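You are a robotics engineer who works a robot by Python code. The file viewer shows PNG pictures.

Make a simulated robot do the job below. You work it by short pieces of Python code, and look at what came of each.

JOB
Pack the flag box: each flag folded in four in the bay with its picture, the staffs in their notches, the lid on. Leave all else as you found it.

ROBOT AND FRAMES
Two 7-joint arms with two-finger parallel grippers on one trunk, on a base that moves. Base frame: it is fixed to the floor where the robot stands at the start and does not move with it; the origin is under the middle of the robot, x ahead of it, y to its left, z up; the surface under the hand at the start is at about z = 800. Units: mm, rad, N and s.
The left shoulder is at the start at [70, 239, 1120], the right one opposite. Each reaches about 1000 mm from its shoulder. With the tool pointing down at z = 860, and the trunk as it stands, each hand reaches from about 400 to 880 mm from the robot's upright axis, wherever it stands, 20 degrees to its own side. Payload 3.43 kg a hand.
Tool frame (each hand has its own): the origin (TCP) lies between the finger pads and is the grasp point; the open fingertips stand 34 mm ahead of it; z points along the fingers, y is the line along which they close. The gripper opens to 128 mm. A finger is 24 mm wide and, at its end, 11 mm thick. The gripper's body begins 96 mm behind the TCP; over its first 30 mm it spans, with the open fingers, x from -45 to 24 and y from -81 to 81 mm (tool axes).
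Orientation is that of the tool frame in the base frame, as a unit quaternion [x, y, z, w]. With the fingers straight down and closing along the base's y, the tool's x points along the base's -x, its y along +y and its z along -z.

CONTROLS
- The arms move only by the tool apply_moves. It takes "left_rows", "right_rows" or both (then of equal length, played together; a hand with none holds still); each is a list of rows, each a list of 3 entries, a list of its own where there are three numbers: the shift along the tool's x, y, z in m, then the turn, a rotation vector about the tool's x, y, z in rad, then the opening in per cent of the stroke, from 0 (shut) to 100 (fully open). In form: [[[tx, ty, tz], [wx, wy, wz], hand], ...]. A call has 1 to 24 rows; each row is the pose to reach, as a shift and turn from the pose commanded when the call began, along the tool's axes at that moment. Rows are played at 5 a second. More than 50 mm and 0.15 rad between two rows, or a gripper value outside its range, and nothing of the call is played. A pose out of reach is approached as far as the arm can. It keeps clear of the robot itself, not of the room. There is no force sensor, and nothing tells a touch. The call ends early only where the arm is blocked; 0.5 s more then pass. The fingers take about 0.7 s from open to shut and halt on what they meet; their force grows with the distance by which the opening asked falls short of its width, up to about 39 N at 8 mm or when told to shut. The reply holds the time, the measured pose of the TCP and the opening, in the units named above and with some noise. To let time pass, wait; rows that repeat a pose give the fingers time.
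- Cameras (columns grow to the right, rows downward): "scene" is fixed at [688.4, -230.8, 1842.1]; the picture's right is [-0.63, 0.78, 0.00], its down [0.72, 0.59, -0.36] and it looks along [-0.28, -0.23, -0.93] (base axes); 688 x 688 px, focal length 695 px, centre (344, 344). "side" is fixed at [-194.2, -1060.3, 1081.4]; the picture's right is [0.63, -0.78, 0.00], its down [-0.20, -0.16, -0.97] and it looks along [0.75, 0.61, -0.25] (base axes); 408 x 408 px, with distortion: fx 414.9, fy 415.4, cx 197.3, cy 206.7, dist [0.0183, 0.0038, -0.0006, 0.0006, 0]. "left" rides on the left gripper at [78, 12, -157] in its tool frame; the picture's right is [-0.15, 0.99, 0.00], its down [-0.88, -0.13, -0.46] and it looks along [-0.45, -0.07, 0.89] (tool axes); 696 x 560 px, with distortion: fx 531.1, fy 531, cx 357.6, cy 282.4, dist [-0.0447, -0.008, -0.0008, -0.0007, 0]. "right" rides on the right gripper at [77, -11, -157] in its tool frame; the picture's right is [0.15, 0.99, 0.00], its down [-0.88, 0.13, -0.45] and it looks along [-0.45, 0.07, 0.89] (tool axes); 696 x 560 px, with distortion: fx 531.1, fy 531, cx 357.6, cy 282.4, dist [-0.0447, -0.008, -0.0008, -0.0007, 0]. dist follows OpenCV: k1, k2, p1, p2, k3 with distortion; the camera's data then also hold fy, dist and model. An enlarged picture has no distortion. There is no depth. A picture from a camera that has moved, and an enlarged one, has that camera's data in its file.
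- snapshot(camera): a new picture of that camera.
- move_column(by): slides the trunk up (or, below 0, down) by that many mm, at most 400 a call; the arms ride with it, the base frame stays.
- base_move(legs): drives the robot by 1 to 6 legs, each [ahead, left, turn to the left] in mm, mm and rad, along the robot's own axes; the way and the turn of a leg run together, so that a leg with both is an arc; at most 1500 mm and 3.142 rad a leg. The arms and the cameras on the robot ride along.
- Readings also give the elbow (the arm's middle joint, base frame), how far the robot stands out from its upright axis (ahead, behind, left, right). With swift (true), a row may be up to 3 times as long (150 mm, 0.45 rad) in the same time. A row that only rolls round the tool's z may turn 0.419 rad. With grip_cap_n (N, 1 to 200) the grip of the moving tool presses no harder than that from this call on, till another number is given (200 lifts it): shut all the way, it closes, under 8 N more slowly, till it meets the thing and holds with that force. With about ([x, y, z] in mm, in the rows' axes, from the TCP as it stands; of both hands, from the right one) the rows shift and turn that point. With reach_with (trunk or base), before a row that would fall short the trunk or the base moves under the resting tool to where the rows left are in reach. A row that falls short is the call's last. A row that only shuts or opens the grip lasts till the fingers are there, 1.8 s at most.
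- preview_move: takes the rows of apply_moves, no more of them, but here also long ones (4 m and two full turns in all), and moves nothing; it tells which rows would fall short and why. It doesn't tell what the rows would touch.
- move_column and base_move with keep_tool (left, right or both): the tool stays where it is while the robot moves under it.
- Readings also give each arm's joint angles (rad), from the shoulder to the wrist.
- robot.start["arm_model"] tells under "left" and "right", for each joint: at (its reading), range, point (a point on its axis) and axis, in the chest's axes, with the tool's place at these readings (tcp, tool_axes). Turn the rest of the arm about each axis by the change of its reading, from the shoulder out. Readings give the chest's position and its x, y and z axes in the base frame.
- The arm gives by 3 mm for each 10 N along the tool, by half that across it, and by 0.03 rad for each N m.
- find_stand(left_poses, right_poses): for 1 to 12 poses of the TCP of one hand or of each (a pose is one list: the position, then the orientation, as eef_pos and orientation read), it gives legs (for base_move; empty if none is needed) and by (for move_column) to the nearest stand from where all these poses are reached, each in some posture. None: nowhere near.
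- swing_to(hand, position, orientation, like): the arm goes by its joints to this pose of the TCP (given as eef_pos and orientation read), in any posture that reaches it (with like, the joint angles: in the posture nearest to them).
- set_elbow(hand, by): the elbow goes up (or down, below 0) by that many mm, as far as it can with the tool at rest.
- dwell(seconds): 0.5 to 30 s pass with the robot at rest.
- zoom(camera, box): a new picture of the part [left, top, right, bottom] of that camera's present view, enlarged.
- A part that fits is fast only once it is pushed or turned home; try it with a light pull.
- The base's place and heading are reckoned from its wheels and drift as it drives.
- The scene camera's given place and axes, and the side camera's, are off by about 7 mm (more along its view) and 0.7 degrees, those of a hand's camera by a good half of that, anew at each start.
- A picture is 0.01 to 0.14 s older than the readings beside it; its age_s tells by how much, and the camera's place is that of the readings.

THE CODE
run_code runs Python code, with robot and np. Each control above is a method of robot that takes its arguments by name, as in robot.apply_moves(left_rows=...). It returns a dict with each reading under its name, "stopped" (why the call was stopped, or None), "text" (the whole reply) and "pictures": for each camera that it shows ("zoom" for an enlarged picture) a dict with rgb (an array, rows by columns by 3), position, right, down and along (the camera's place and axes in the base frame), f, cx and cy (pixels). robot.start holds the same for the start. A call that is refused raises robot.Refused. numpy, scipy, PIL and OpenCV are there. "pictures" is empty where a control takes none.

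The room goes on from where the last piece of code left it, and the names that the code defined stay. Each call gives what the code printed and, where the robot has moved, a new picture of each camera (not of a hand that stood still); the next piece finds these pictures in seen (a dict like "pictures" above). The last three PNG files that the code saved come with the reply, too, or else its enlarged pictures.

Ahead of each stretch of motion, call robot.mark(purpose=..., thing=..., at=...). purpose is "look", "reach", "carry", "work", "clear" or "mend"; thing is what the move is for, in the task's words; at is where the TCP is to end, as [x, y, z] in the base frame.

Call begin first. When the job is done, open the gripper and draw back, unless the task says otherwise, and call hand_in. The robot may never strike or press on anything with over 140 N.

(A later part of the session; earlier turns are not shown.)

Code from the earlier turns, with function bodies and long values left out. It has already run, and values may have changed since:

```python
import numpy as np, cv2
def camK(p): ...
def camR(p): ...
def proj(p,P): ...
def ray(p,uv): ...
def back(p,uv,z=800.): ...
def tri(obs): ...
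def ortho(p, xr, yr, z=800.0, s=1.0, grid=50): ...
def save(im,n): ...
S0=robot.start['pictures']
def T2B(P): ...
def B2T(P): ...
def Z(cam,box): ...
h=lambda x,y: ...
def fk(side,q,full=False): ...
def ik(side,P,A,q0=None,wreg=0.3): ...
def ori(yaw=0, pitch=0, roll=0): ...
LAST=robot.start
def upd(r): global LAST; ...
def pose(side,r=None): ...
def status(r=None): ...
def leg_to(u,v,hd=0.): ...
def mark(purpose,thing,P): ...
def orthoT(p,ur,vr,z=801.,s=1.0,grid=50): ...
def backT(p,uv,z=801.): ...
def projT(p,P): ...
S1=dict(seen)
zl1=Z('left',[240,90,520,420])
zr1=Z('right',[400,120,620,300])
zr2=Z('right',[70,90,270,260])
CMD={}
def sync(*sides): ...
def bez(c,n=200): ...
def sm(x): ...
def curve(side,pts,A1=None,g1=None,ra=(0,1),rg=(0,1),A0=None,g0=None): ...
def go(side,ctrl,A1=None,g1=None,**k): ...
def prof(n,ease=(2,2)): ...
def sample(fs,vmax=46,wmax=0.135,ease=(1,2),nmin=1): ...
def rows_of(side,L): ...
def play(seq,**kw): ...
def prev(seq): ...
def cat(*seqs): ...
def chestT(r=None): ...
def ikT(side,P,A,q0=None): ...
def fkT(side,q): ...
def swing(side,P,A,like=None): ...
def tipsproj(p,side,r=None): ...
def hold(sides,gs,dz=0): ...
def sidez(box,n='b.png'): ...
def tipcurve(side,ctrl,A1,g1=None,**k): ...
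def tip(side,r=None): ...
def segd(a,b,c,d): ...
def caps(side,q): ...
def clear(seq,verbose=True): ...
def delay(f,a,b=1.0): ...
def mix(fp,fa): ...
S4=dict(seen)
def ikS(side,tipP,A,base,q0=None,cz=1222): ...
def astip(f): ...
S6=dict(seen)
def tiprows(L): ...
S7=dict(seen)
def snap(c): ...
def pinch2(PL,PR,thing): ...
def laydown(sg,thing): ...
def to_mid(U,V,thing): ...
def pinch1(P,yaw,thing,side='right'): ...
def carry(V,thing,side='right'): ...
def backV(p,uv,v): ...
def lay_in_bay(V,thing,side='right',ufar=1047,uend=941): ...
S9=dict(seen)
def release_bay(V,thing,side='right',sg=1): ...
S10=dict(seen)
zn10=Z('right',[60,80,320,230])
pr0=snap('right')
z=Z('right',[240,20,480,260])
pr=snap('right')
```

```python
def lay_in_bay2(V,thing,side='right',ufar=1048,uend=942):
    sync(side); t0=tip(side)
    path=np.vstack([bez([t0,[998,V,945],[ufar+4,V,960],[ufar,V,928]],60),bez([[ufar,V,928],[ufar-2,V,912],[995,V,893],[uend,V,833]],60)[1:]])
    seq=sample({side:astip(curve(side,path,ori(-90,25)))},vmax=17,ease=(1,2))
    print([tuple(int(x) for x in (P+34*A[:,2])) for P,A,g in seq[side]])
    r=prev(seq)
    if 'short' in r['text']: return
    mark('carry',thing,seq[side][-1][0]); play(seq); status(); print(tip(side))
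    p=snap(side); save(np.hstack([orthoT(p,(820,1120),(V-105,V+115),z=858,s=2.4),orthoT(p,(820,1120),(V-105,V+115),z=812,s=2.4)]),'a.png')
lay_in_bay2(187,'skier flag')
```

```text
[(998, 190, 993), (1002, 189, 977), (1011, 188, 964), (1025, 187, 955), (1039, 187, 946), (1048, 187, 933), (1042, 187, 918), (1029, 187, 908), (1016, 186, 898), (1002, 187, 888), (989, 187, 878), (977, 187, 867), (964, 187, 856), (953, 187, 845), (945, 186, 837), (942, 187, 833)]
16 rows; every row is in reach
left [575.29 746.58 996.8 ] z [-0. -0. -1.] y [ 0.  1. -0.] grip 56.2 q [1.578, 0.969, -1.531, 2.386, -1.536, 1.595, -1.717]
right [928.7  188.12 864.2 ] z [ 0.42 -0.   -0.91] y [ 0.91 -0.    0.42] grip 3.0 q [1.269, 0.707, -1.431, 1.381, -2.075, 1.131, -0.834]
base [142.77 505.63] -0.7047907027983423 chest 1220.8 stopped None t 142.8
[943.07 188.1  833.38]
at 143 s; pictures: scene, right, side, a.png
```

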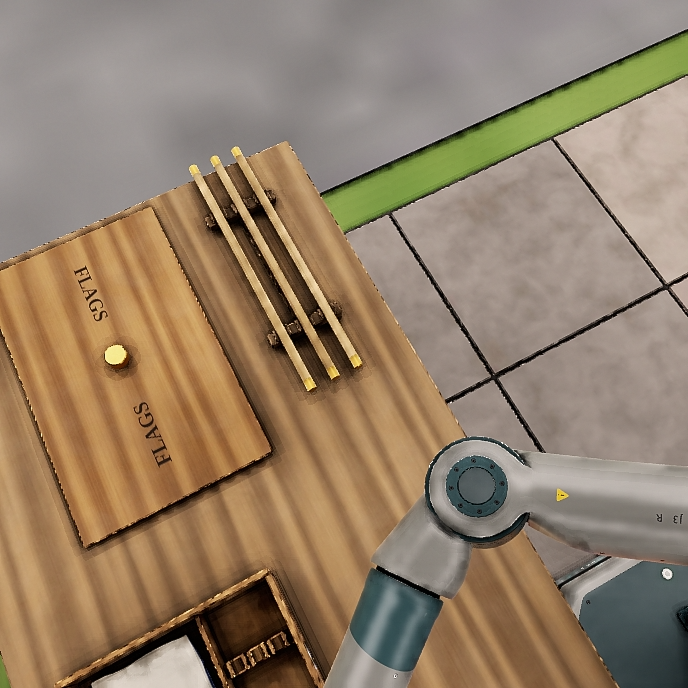

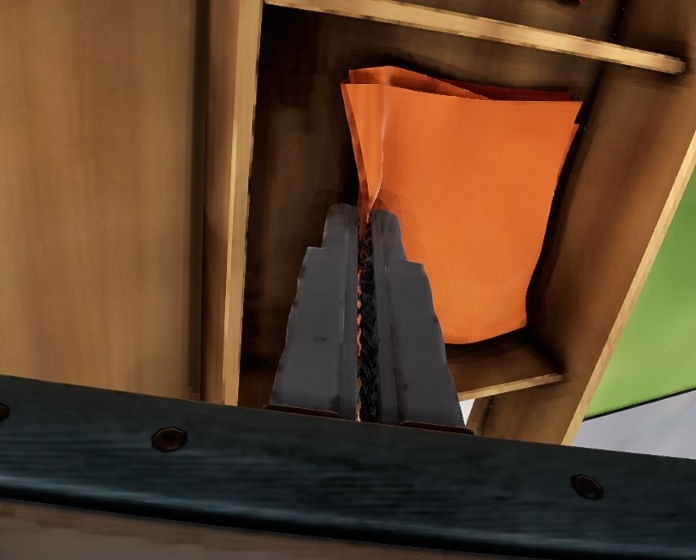

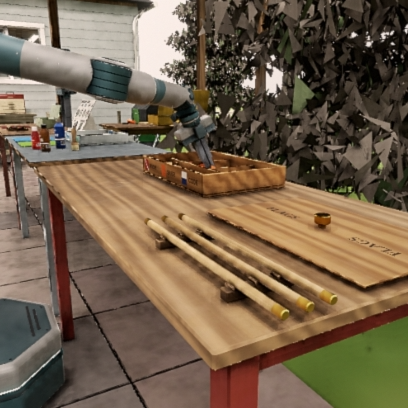

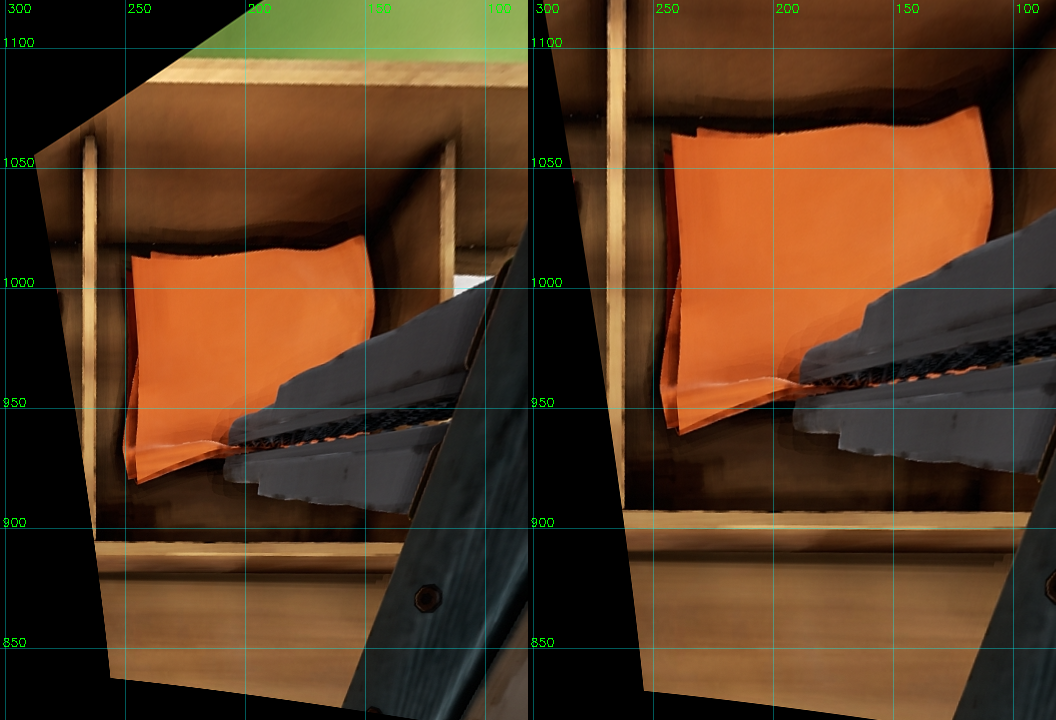

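```python
release_bay(187,'skier flag')
```

```text
left [575.19 746.54 996.8 ] z [-0. -0. -1.] y [ 0.  1. -0.] grip 56.2 q [1.578, 0.969, -1.531, 2.386, -1.536, 1.595, -1.717]
right [893.81 193.69 958.4 ] z [ 0.24  0.01 -0.97] y [0.97 0.   0.24] grip 24.2 q [1.419, 0.716, -1.393, 1.424, -1.848, 1.433, -0.887]
base [142.87 505.66] -0.8193822618245039 chest 1220.7 stopped None t 144.7
at 145 s; pictures: scene, right, side, a.png
```

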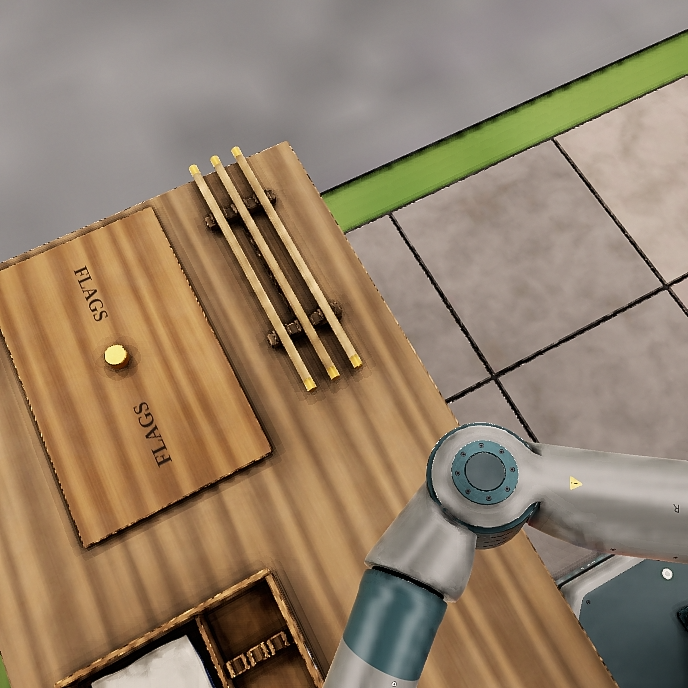

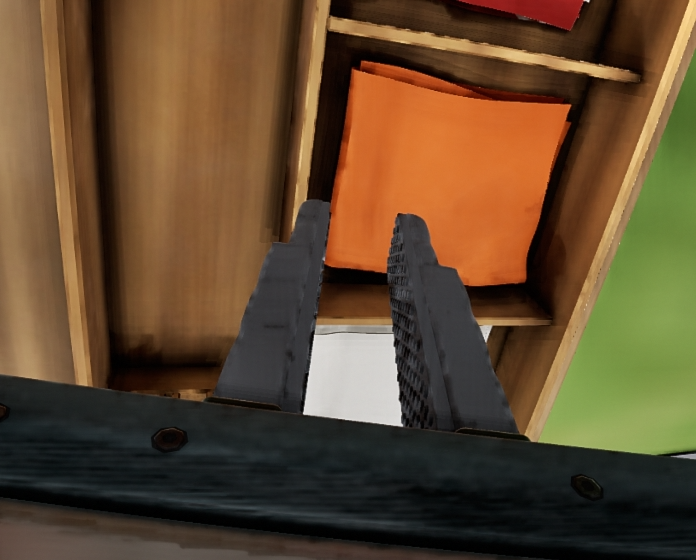

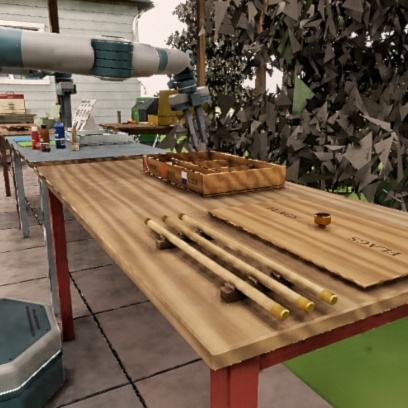

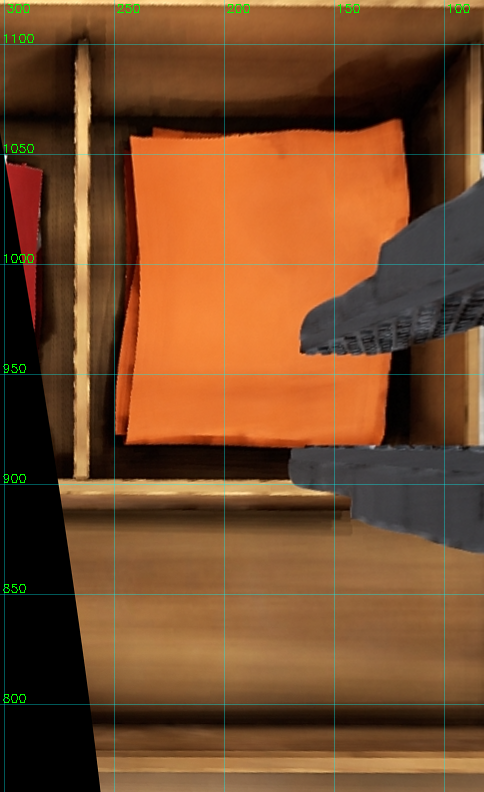

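```python
S11=dict(seen)
za=Z('scene',[170,130,290,250]); zb=Z('scene',[255,285,375,405]); zc=Z('side',[215,255,345,335]); zd=Z('side',[135,200,215,260]); ze=Z('side',[295,195,350,245]); zf=Z('scene',[70,310,160,400])
save(np.hstack([za['rgb'],zb['rgb']]),'a.png')
save(np.hstack([cv2.resize(z['rgb'],None,fx=2,fy=2,interpolation=cv2.INTER_CUBIC) for z in (zc,zd)]),'b.png')
save(np.hstack([cv2.resize(ze['rgb'],(688,688),interpolation=cv2.INTER_CUBIC),zf['rgb']]),'c.png')
```

```text
at 145 s; pictures: a.png, b.png, c.png
```

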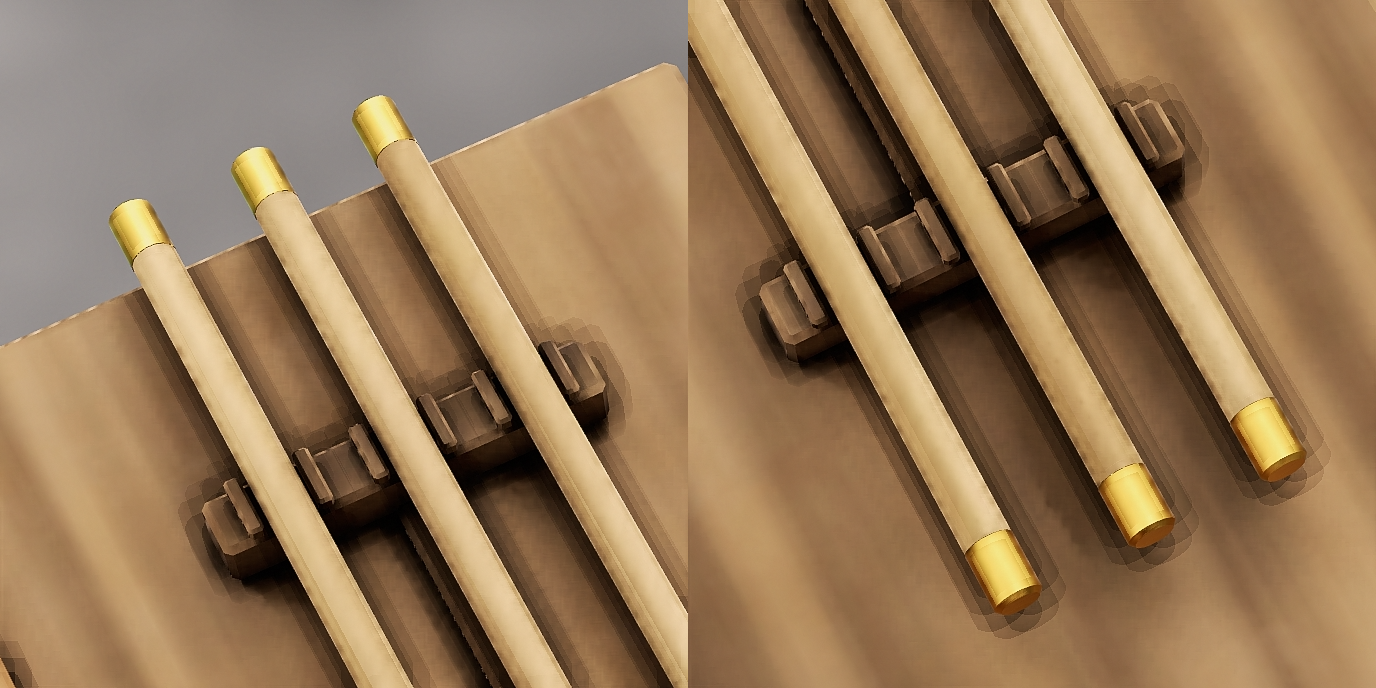

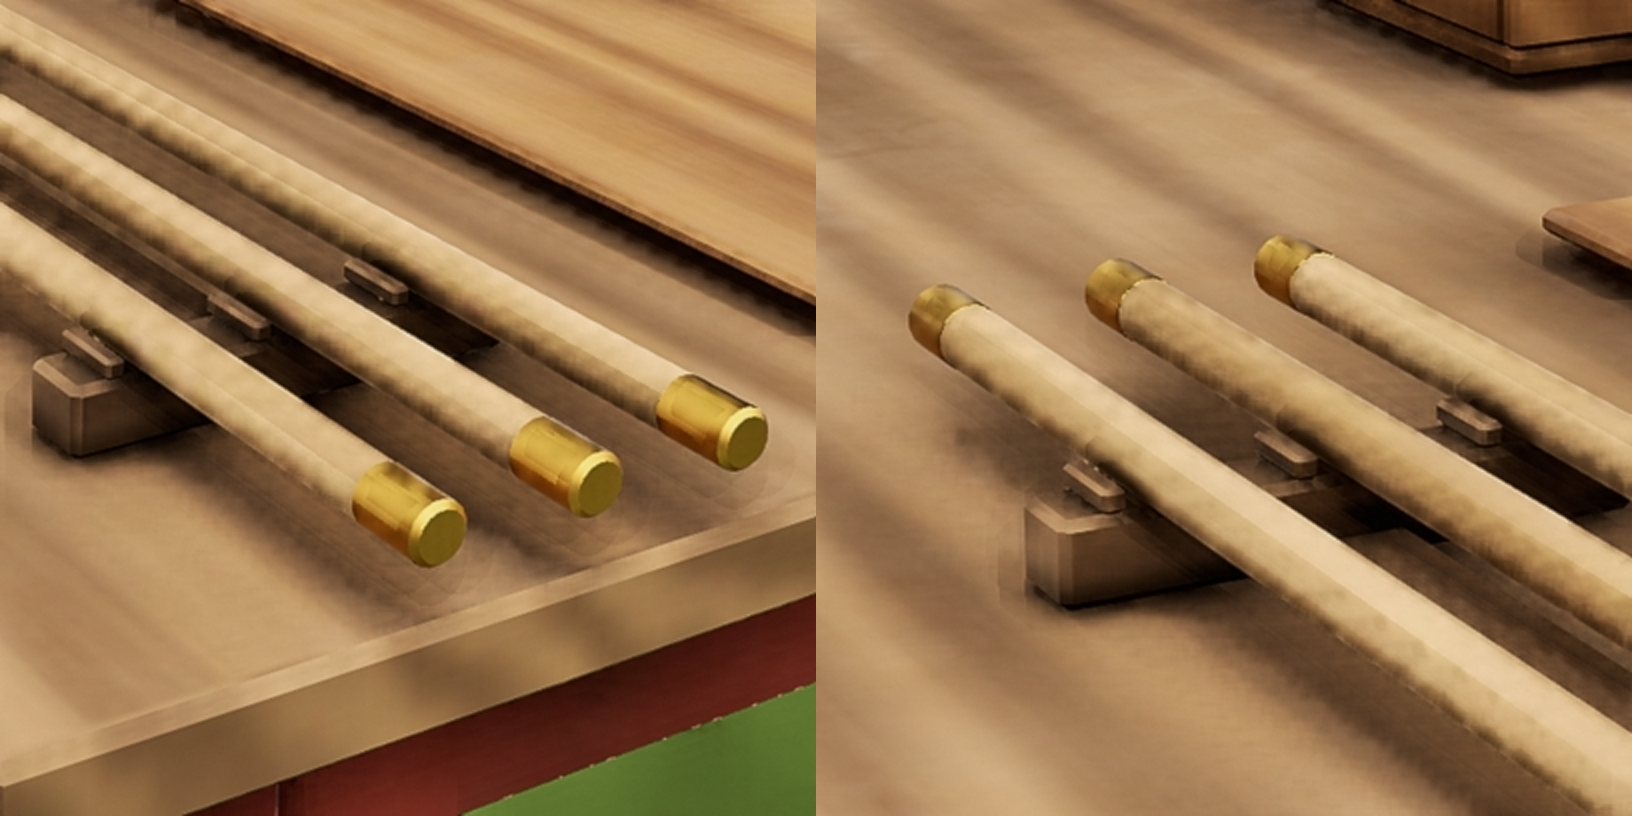

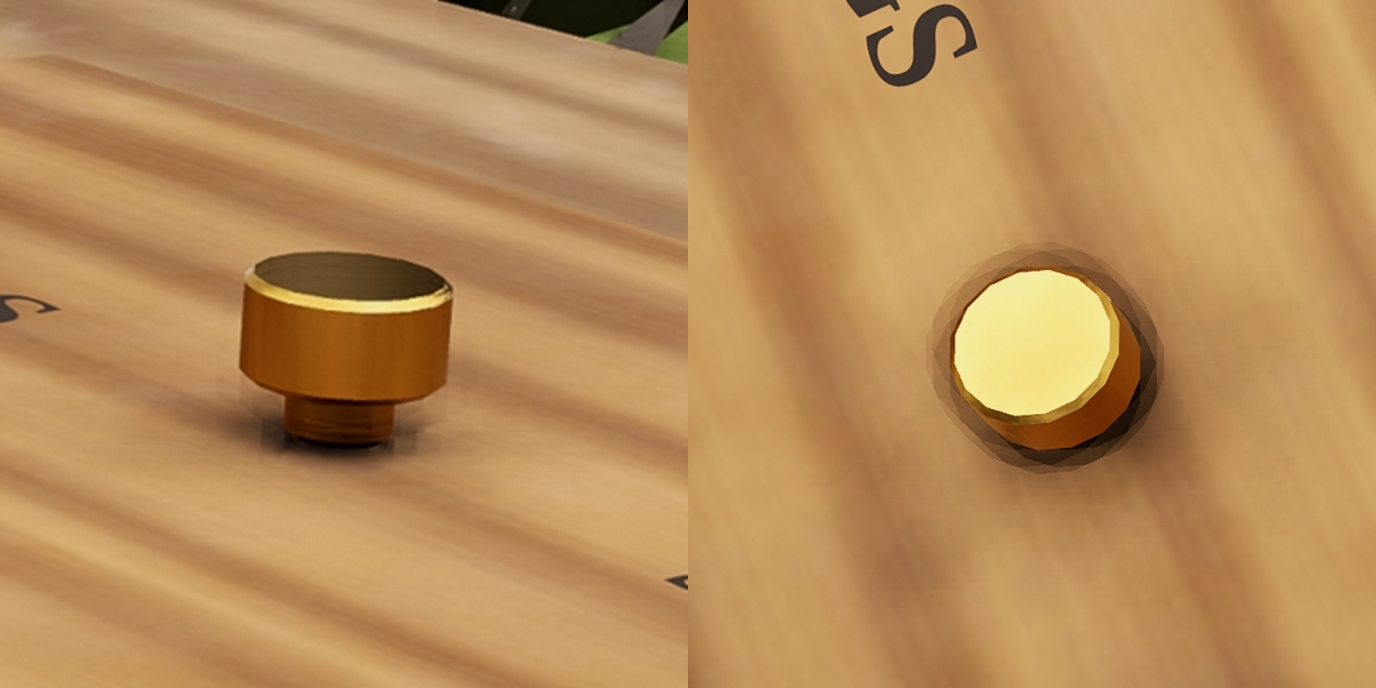

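```python
def T3(name,obs):
    X,r=tri(obs); print(name,B2T(X),np.array(r)); return B2T(X)
for n,a,b in [('near',(383,130),(409,514)),('mid',(262,181),(566,467)),('far',(140,231),(712,422))]: T3('R end '+n,[(za,a),(zc,h(*b))])
for n,a,b in [('near',(581,439),(130,320)),('mid',(449,505),(305,292)),('far',(316,571),(474,267))]: T3('L end '+n,[(zb,a),(zd,h(*b))])
T3('L near handcam',[(S0['right'],(420,211)),(S1['right'],(567,200)),(S4['right'],(301,74))])
T3('L mid handcam',[(S0['right'],(393,252)),(S4['right'],(294,141))])
print('R ends S1',backT(S1['right'],[(104,132),(107,175),(110,214)],826),'L',backT(S1['right'],[(567,200)],826))
T3('knob top',[(ze,(349*408/688,275*408/688)),(zf,(1035-688,342))])
print('knob dia',np.linalg.norm(np.diff(backT(zf,[(265,360),(432,325)],840),axis=0)))
print('staff dia',np.linalg.norm(np.diff(backT(S4['right'],[(202,45),(199,73)],826),axis=0)))
print('right pegs')
p10=[(133,286),(257,295),(306,299),(423,309),(467,313),(577,321)]; p1=[(346,48),(351,95),(353,112),(359,157),(361,174),(367,214)]
for a,b in zip(p10[2:],[(22,240),(101,236),(132,236),(202,232)]): T3('  ',[(zn10,a),(S9['right'],b)])
for a,b in zip(p10,p1): T3(' x',[(zn10,a),(zl1,b)])
print('left pegs')
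for a,b in zip([(437,152),(479,148),(496,148)],[(513,212),(583,212),(613,213)]): T3('  ',[(S7['left'],a),(S6['left'],b)])
print(backT(pr0,[(102,111),(150,114),(169,115),(214,119),(233,120),(276,124)],848))
print(backT(zn10,p10,848))
```

```text
R end near [ 534.65 -697.76  827.73] [0.09 0.09]
R end mid [ 574.79 -698.12  827.9 ] [0.06 0.06]
R end far [ 614.63 -698.62  828.47] [0.23 0.23]
L end near [ 536.78 -258.63  827.14] [0.44 0.44]
L end mid [ 576.92 -258.72  827.63] [0.23 0.23]
L end far [ 616.91 -259.11  827.8 ] [0.24 0.24]
L near handcam [ 570.2 -118.8  478.8] [56.97 54.26 94.62]
L mid handcam [ 637.21 -136.61  422.41] [67.78 67.78]
R ends S1 [[ 531.23 -689.49  826.  ]
 [ 571.62 -688.92  826.  ]
 [ 610.77 -688.23  826.  ]] L [[ 531.47 -251.4   826.  ]]
knob top [ 859.54 -438.89  843.23] [0.81 0.81]
knob dia 33.52764710265717
staff dia 12.621050462906501
right pegs
   [831.57  47.99 851.91] [0.43 0.43]
   [851.4   46.74 848.43] [0.79 0.79]
   [859.5   46.54 848.63] [0.59 0.59]
   [880.55  44.95 843.57] [0.66 0.66]
 x [801.45  46.12 842.74] [1.29 1.29]
 x [822.17  45.93 842.18] [1.16 1.16]
 x [830.38  45.75 841.08] [1.42 1.42]
 x [851.25  45.97 842.59] [1.45 1.45]
 x [859.32  45.96 843.11] [1.43 1.43]
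 x [879.73  46.3  843.23] [1.86 1.86]
left pegs
   [881.32 341.25 846.86] [0.19 0.19]
   [861.56 341.3  845.53] [0.51 0.51]
   [853.73 343.36 840.25] [0.51 0.51]
[[802.09 339.76 848.  ]
 [822.45 340.04 848.  ]
 [830.71 340.25 848.  ]
 [850.77 340.06 848.  ]
 [859.47 340.31 848.  ]
 [879.76 340.11 848.  ]]
[[803.15  46.63 848.  ]
 [823.46  46.72 848.  ]
 [831.74  46.68 848.  ]
 [852.19  46.49 848.  ]
 [860.13  46.37 848.  ]
 [880.59  46.45 848.  ]]
at 145 s; pictures: none, as the robot has not moved
```

```python
def crop(p,box,k=4):
    im=p['rgb'][box[1]:box[3],box[0]:box[2]]; im=cv2.resize(im,None,fx=k,fy=k,interpolation=cv2.INTER_CUBIC)
    return np.clip(255*(im/255.)**0.7,0,255).astype(np.uint8)
def og(*a,**k): return np.clip(255*(orthoT(*a,**k)/255.)**0.7,0,255).astype(np.uint8)
save(np.vstack([np.hstack([og(S10['right'],(770,900),(-60,70),z=z,s=4,grid=10) for z in (808,868)]),np.hstack([og(S7['left'],(770,900),(320,450),z=z,s=4,grid=10) for z in (808,868)])]),'a.png')
save(np.vstack([np.hstack([og(zr2,(510,630),(-720,-600),z=826,s=4,grid=10),og(zr1,(510,630),(-340,-220),z=826,s=4,grid=10)]),np.hstack([og(za,(510,630),(-720,-600),z=828,s=4,grid=10),og(zb,(510,630),(-340,-220),z=828,s=4,grid=10)])]),'b.png')
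```

```text
at 145 s; pictures: a.png, b.png
```

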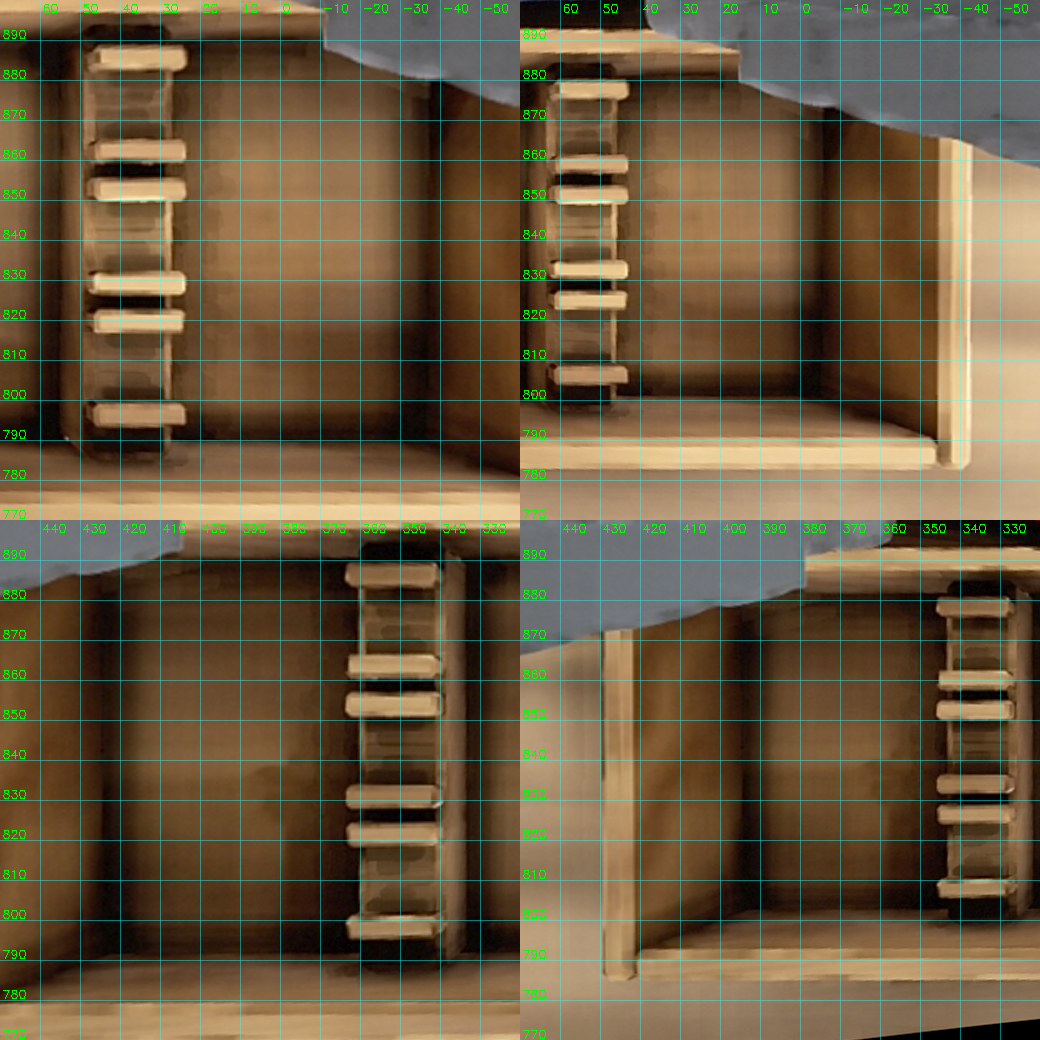

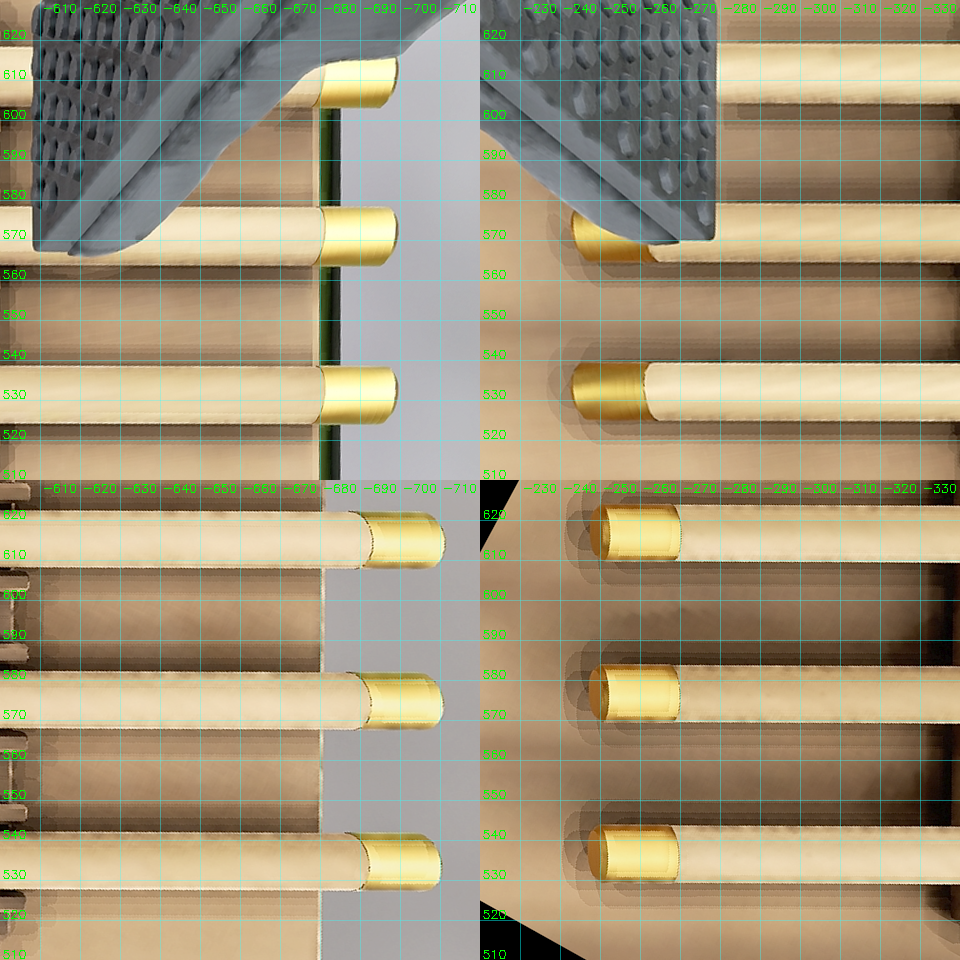

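```python
qr=LAST['right_joint angles']
for base in [(220,70),(220,110),(200,90)]:
    print(base)
    for tp,A in [((531,-471,819),ori(-90)),((531,-471,900),ori(-90)),((611,-471,819),ori(-90)),((870,194,829),ori(-90)),((870,194,900),ori(-90)),((812,194,829),ori(-90)),((857,-432,820),ori(-90)),((931,194,885),ori(-90)),((931,194,920),ori(-90))]:
        q,e=ikS('right',tp,A,base,qr); print(' R',tp,q,round(e,1))
    q,e=ikS('left',(860,430,970),ori(),base,LAST['left_joint angles']); print(' L',q,round(e,1))
```

```text
(220, 70)
 R (531, -471, 819) [ 1.2   1.73 -1.68  2.2  -1.82  1.15 -1.05] 0.0
 R (531, -471, 900) [ 1.32  1.8  -1.55  2.26 -1.66  1.37 -1.1 ] 0.0
 R (611, -471, 819) [ 1.21  1.56 -1.6   2.03 -1.76  1.22 -1.06] 0.0
 R (870, 194, 829) [ 1.31 -0.09 -1.48  1.04 -1.85  1.54 -0.45] 0.0
 R (870, 194, 900) [ 1.41 -0.08 -1.44  1.1  -1.78  1.62 -0.41] 0.0
 R (812, 194, 829) [ 1.29 -0.03 -1.49  1.3  -1.86  1.58 -0.25] 0.0
 R (857, -432, 820) [ 1.25  1.   -1.43  1.34 -1.71  1.41 -1.24] 0.0
 R (931, 194, 885) [ 1.41 -0.21 -1.43  0.69 -1.8   1.57 -0.68] 0.0
 R (931, 194, 920) [ 1.46 -0.2  -1.41  0.72 -1.78  1.61 -0.67] 0.0
 L [ 1.58  0.89 -1.54  1.59 -1.56  1.61 -2.44] 0.0
(220, 110)
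 R (531, -471, 819) [ 1.21  1.76 -1.69  2.11 -1.76  1.13 -1.19] 0.0
 R (531, -471, 900) [ 1.33  1.83 -1.56  2.16 -1.64  1.36 -1.23] 0.0
 R (611, -471, 819) [ 1.21  1.59 -1.61  1.94 -1.71  1.2  -1.19] 0.0
 R (870, 194, 829) [ 1.31  0.01 -1.48  1.16 -1.84  1.55 -0.43] 0.0
 R (870, 194, 900) [ 1.41  0.02 -1.44  1.21 -1.76  1.63 -0.4 ] 0.0
 R (812, 194, 829) [ 1.28  0.07 -1.49  1.41 -1.86  1.58 -0.25] 0.0
 R (857, -432, 820) [ 1.25  1.02 -1.42  1.25 -1.69  1.4  -1.34] 0.0
 R (931, 194, 885) [ 1.41 -0.09 -1.43  0.86 -1.79  1.58 -0.64] 0.0
 R (931, 194, 920) [ 1.45 -0.08 -1.42  0.88 -1.76  1.62 -0.62] 0.0
 L [ 1.58  0.83 -1.54  1.62 -1.56  1.61 -2.35] 0.0
(200, 90)
 R (531, -471, 819) [ 1.21  1.7  -1.67  2.12 -1.78  1.16 -1.12] 0.0
 R (531, -471, 900) [ 1.33  1.77 -1.54  2.17 -1.65  1.38 -1.16] 0.0
 R (611, -471, 819) [ 1.21  1.53 -1.59  1.94 -1.72  1.23 -1.14] 0.0
 R (870, 194, 829) [ 1.32 -0.07 -1.47  1.   -1.84  1.53 -0.51] 0.0
 R (870, 194, 900) [ 1.41 -0.06 -1.44  1.05 -1.77  1.61 -0.48] 0.0
 R (812, 194, 829) [ 1.29  0.   -1.49  1.28 -1.86  1.57 -0.31] 0.0
 R (857, -432, 820) [ 1.26  0.96 -1.41  1.21 -1.7   1.42 -1.33] 0.0
 R (931, 194, 885) [ 1.42 -0.21 -1.42  0.6  -1.8   1.55 -0.77] 0.0
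 R (931, 194, 920) [ 1.47 -0.2  -1.4   0.63 -1.78  1.6  -0.75] 0.0
 L [ 1.58  0.82 -1.55  1.52 -1.56  1.61 -2.44] 0.0
at 145 s; pictures: none, as the robot has not moved
```

```python
mark('reach','staff',[611,-471,853])
upd(robot.base_move(legs=[leg_to(215,106)])); status(); sync()
pr1=snap('right')
seq=sample({'right':go('right',[[800,-330,1000],[640,-460,985],[611,-471,930]],ori(-90),27),'left':go('left',[[760,400,1005],[860,430,1000]],ori(),100)},ease=(1,2))
c=clear(seq); r=prev(seq)
if 'short' not in r['text'] and min(x[0] for x in c)>30:
    play(seq); status()
    pl,pr=snap('left'),snap('right')
    save(og(pr,(500,650),(-640,-390),z=826,s=4,grid=10),'a.png')
    save(np.hstack([og(pl,(770,900),(300,450),z=z,s=4,grid=10) for z in (844,868)]),'b.png')
    save(pr1['rgb'],'c.png')
```

```text
left [642.53 356.63 996.  ] z [-0. -0. -1.] y [ 0.  1. -0.] grip 56.2 q [1.578, 0.969, -1.531, 2.386, -1.536, 1.595, -1.716]
right [ 962.67 -194.4   958.9 ] z [ 0.24  0.01 -0.97] y [0.97 0.   0.24] grip 24.2 q [1.421, 0.714, -1.393, 1.424, -1.848, 1.433, -0.885]
base [214.21 110.27] -0.64749492328526 chest 1220.5 stopped None t 147.3
clearance,ik err [(359, 0), (359, 0), (359, 0), (359, 0), (359, 0), (359, 0), (359, 0), (359, 0), (359, 0), (359, 0), (359, 0), (359, 0)]
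{'left': array([ 1.58,  0.83, -1.54,  1.63, -1.57,  1.61, -2.34]), 'right': array([ 1.29,  1.63, -1.46,  1.97, -1.62,  1.4 , -1.23])}
12 rows; every row is in reach
left [ 861.95  429.77 1000.6 ] z [ 0. -0. -1.] y [ 0.  1. -0.] grip 100.1 q [1.573, 0.843, -1.52, 1.627, -1.567, 1.618, -2.353]
right [ 612.69 -472.07  929.1 ] z [ 0. -0. -1.] y [ 1. -0.  0.] grip 27.1 q [1.271, 1.627, -1.433, 1.983, -1.623, 1.412, -1.22]
base [214.15 110.14] -0.64749492328526 chest 1218.3 stopped None t 151.3
at 151 s; pictures: scene, right, left, side, a.png, b.png, c.png
```

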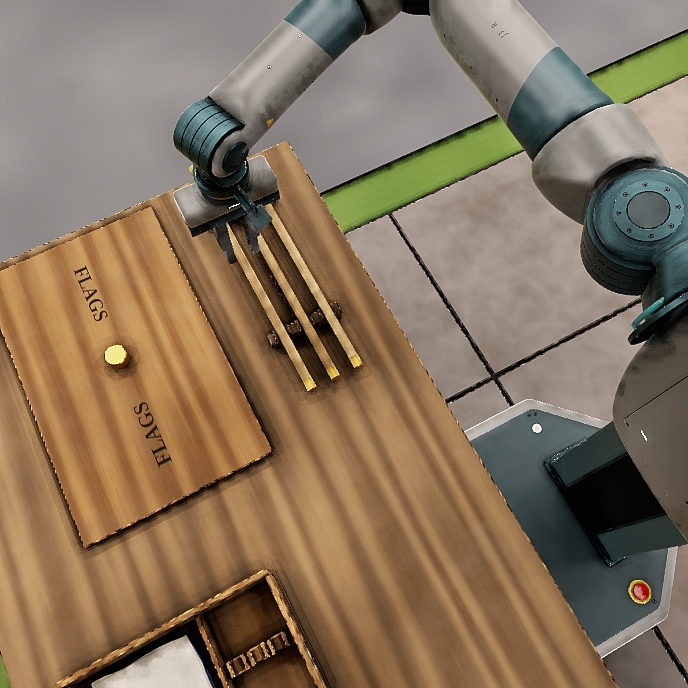

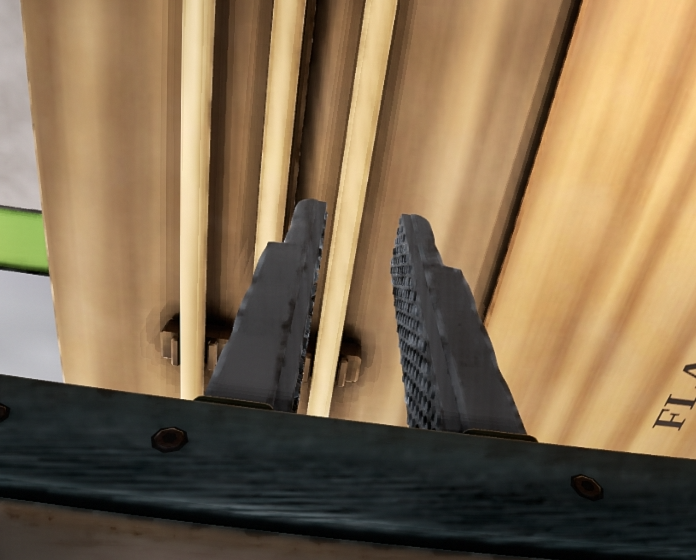

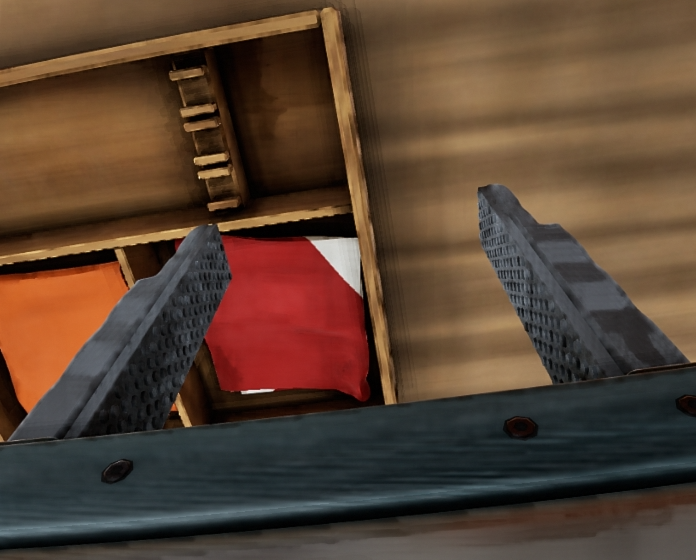

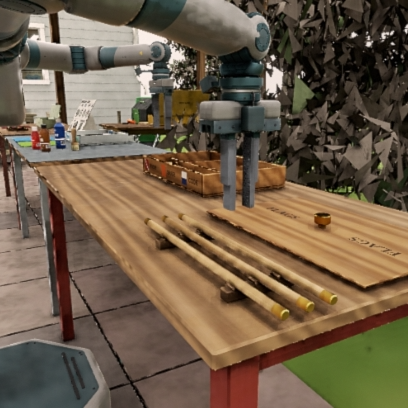

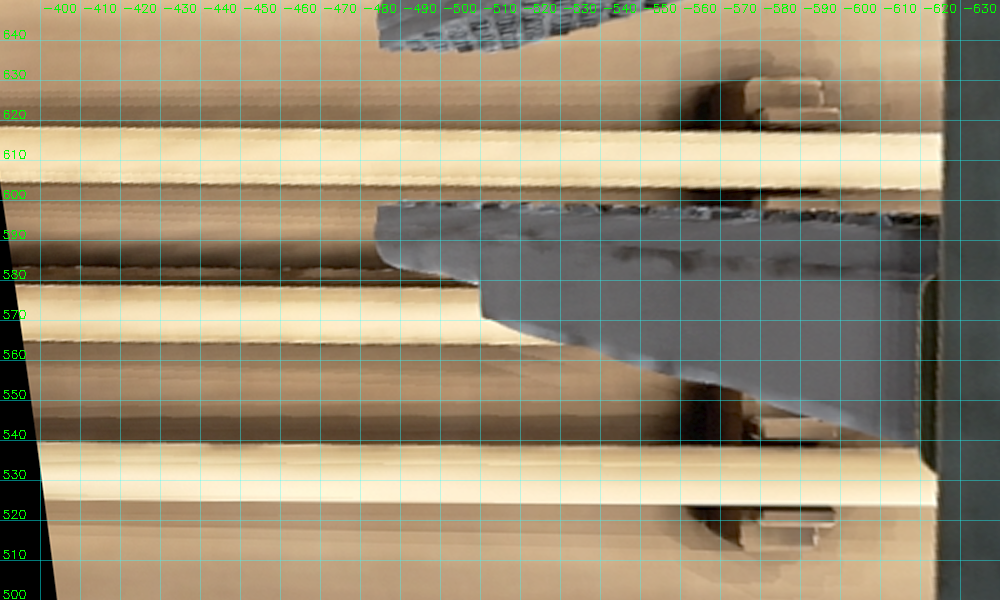

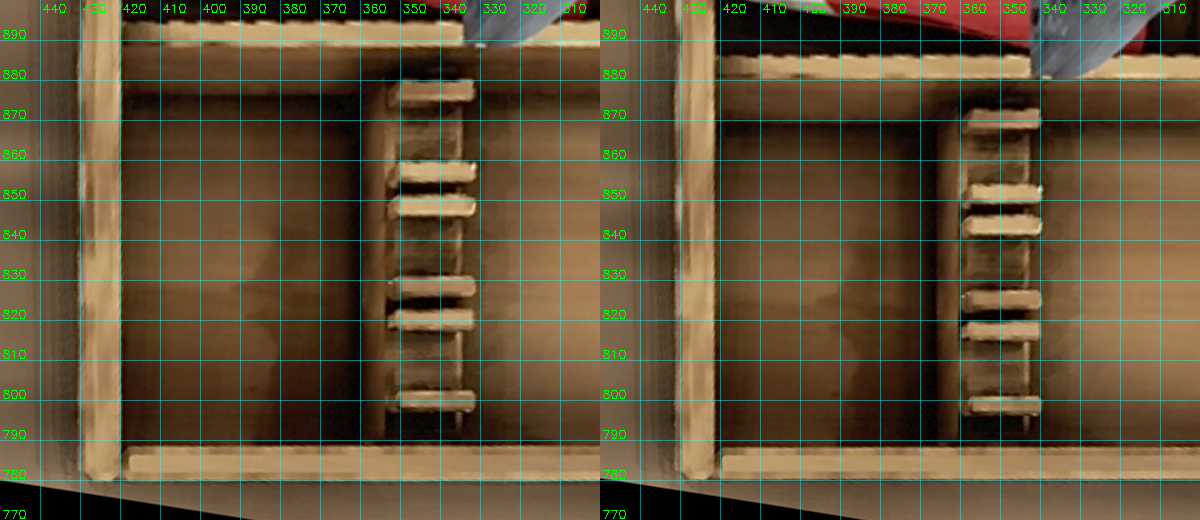

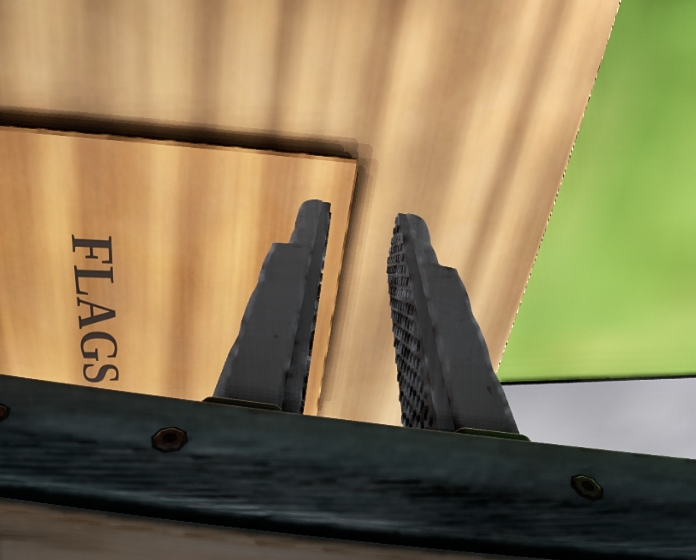

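```python
def grab_staff(U,V=-472):
    sync('right'); P=np.array([U,V,853.]); A=ori(-90.3)
    mark('reach','staff',P)
    play(sample({'right':go('right',[P+[0,0,50],P+[0,0,30],P],A,27,ra=(0,0.5))},vmax=24,ease=(0,3))); status()
    play(hold(('right',),[0])); status(); print(tip('right'))
grab_staff(610.7)
zs=sidez([205,190,265,250]); 
```

```text
left [ 861.93  429.54 1000.9 ] z [ 0. -0. -1.] y [ 0.  1. -0.] grip 100.1 q [1.573, 0.843, -1.52, 1.627, -1.566, 1.62, -2.353]
right [ 610.17 -472.25  853.  ] z [-0.  0. -1.] y [ 1.  0. -0.] grip 27.1 q [1.148, 1.585, -1.518, 1.941, -1.703, 1.222, -1.203]
base [214.15 110.14] -0.64749492328526 chest 1218.3 stopped None t 152.7
left [ 861.99  429.67 1000.8 ] z [ 0. -0. -1.] y [ 0.  1. -0.] grip 100.1 q [1.573, 0.843, -1.52, 1.627, -1.566, 1.62, -2.353]
right [ 610.41 -472.58  852.8 ] z [-0.  0. -1.] y [ 1.  0. -0.] grip 11.8 q [1.148, 1.585, -1.518, 1.939, -1.703, 1.222, -1.204]
base [214.15 110.14] -0.64749492328526 chest 1218.3 stopped None t 153.2
[ 610.3 -472.5  818.8]
at 153 s; pictures: scene, right, side, b.png
```

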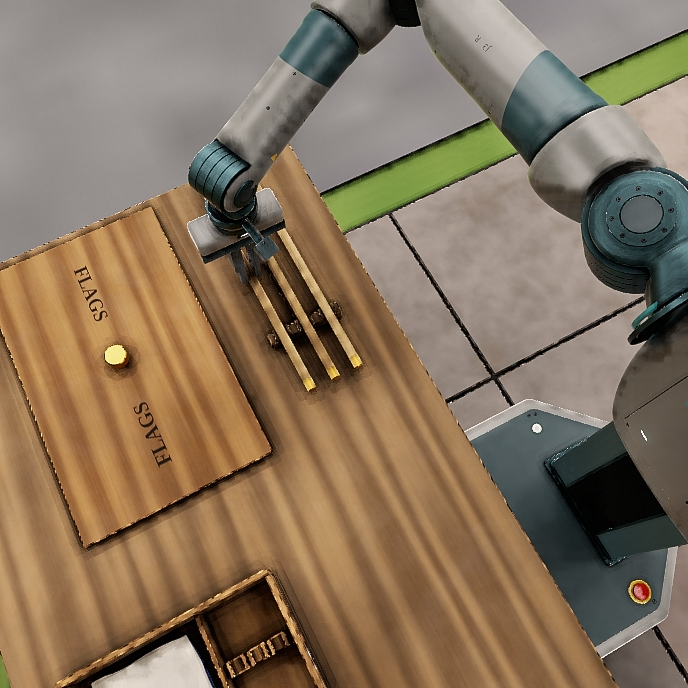

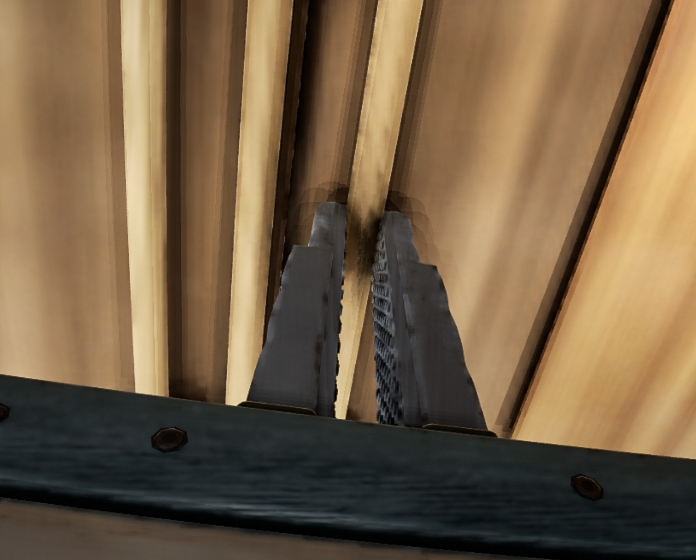

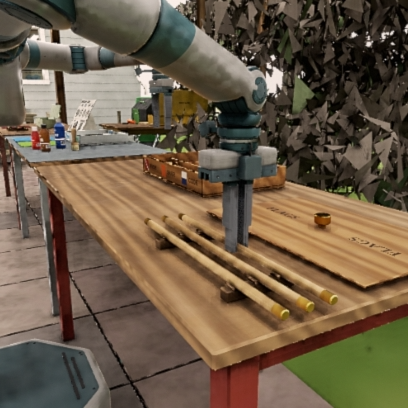

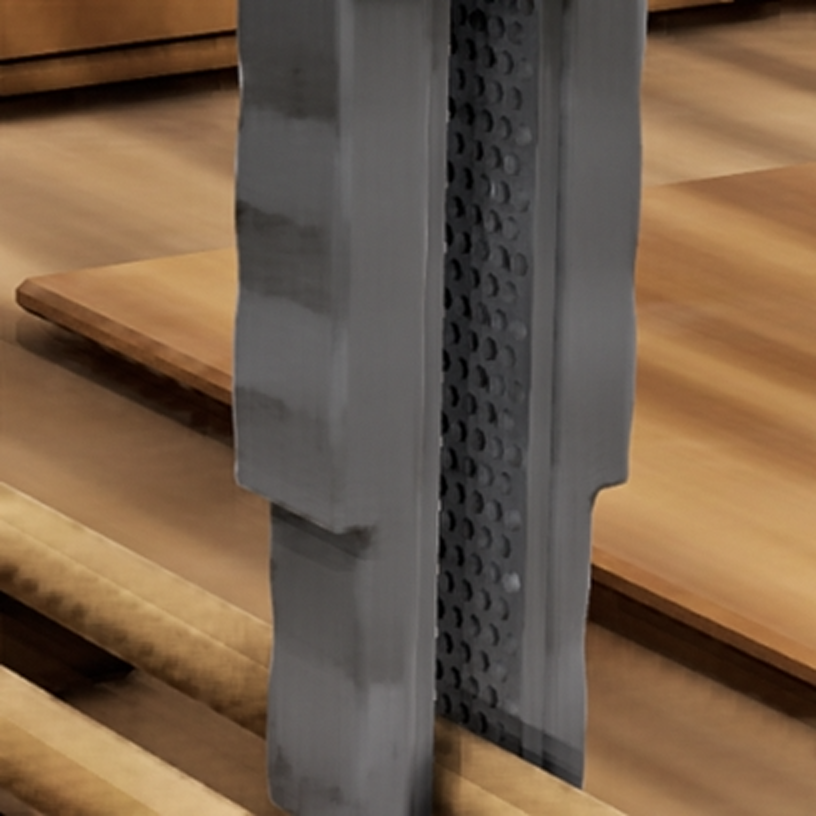

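```python
def carry_staff(U,V,Zt=911,yaw=-90.0):
    P0=CMD['right'][0]
    path=np.vstack([bez([P0,P0+[0,0,25]],10),bez([P0+[0,0,25],P0+[0,0,115],[700,-380,965],[U,60,965],[U,V,965],[U,V,Zt]],200)[1:]])
    seq=sample({'right':curve('right',path,ori(yaw))},vmax=44,ease=(3,4))
    print([tuple(int(x) for x in P) for P,A,g in seq['right']])
    c=clear(seq,False); print('min clearance',min(x[0] for x in c)); r=prev(seq)
    if 'short' in r['text'] or min(x[0] for x in c)<20: return False
    mark('carry','staff',[U,V,865]); play(seq); status(); return True
carry_staff(869,194)
pl,pr=snap('left'),snap('right'); zl=Z('left',[130,0,390,230]); zsc=Z('scene',[190,560,318,688])
save(np.hstack([zl['rgb'],cv2.resize(zsc['rgb'],(zl['rgb'].shape[0],)*2)]),'a.png')
```

```text
[(610, -472, 863), (610, -471, 885), (618, -461, 913), (638, -430, 934), (659, -393, 944), (678, -356, 950), (697, -317, 954), (715, -278, 957), (732, -239, 959), (748, -199, 960), (764, -160, 960), (779, -119, 961), (794, -79, 960), (808, -39, 960), (822, 1, 958), (834, 42, 956), (846, 83, 953), (856, 124, 948), (863, 157, 941), (867, 181, 931), (868, 192, 919), (869, 194, 911)]
min clearance 36
22 rows; every row is in reach
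left [ 861.7   430.64 1000.5 ] z [-0. -0. -1.] y [ 0.  1. -0.] grip 100.1 q [1.578, 0.845, -1.534, 1.635, -1.566, 1.607, -2.347]
right [868.82 193.41 911.6 ] z [-0.  0. -1.] y [ 1.  0. -0.] grip 11.7 q [1.4, 0.023, -1.489, 1.22, -1.759, 1.581, -0.393]
base [214.15 110.14] -0.64749492328526 chest 1221.7 stopped None t 159.0
at 159 s; pictures: scene, right, side, a.png
```

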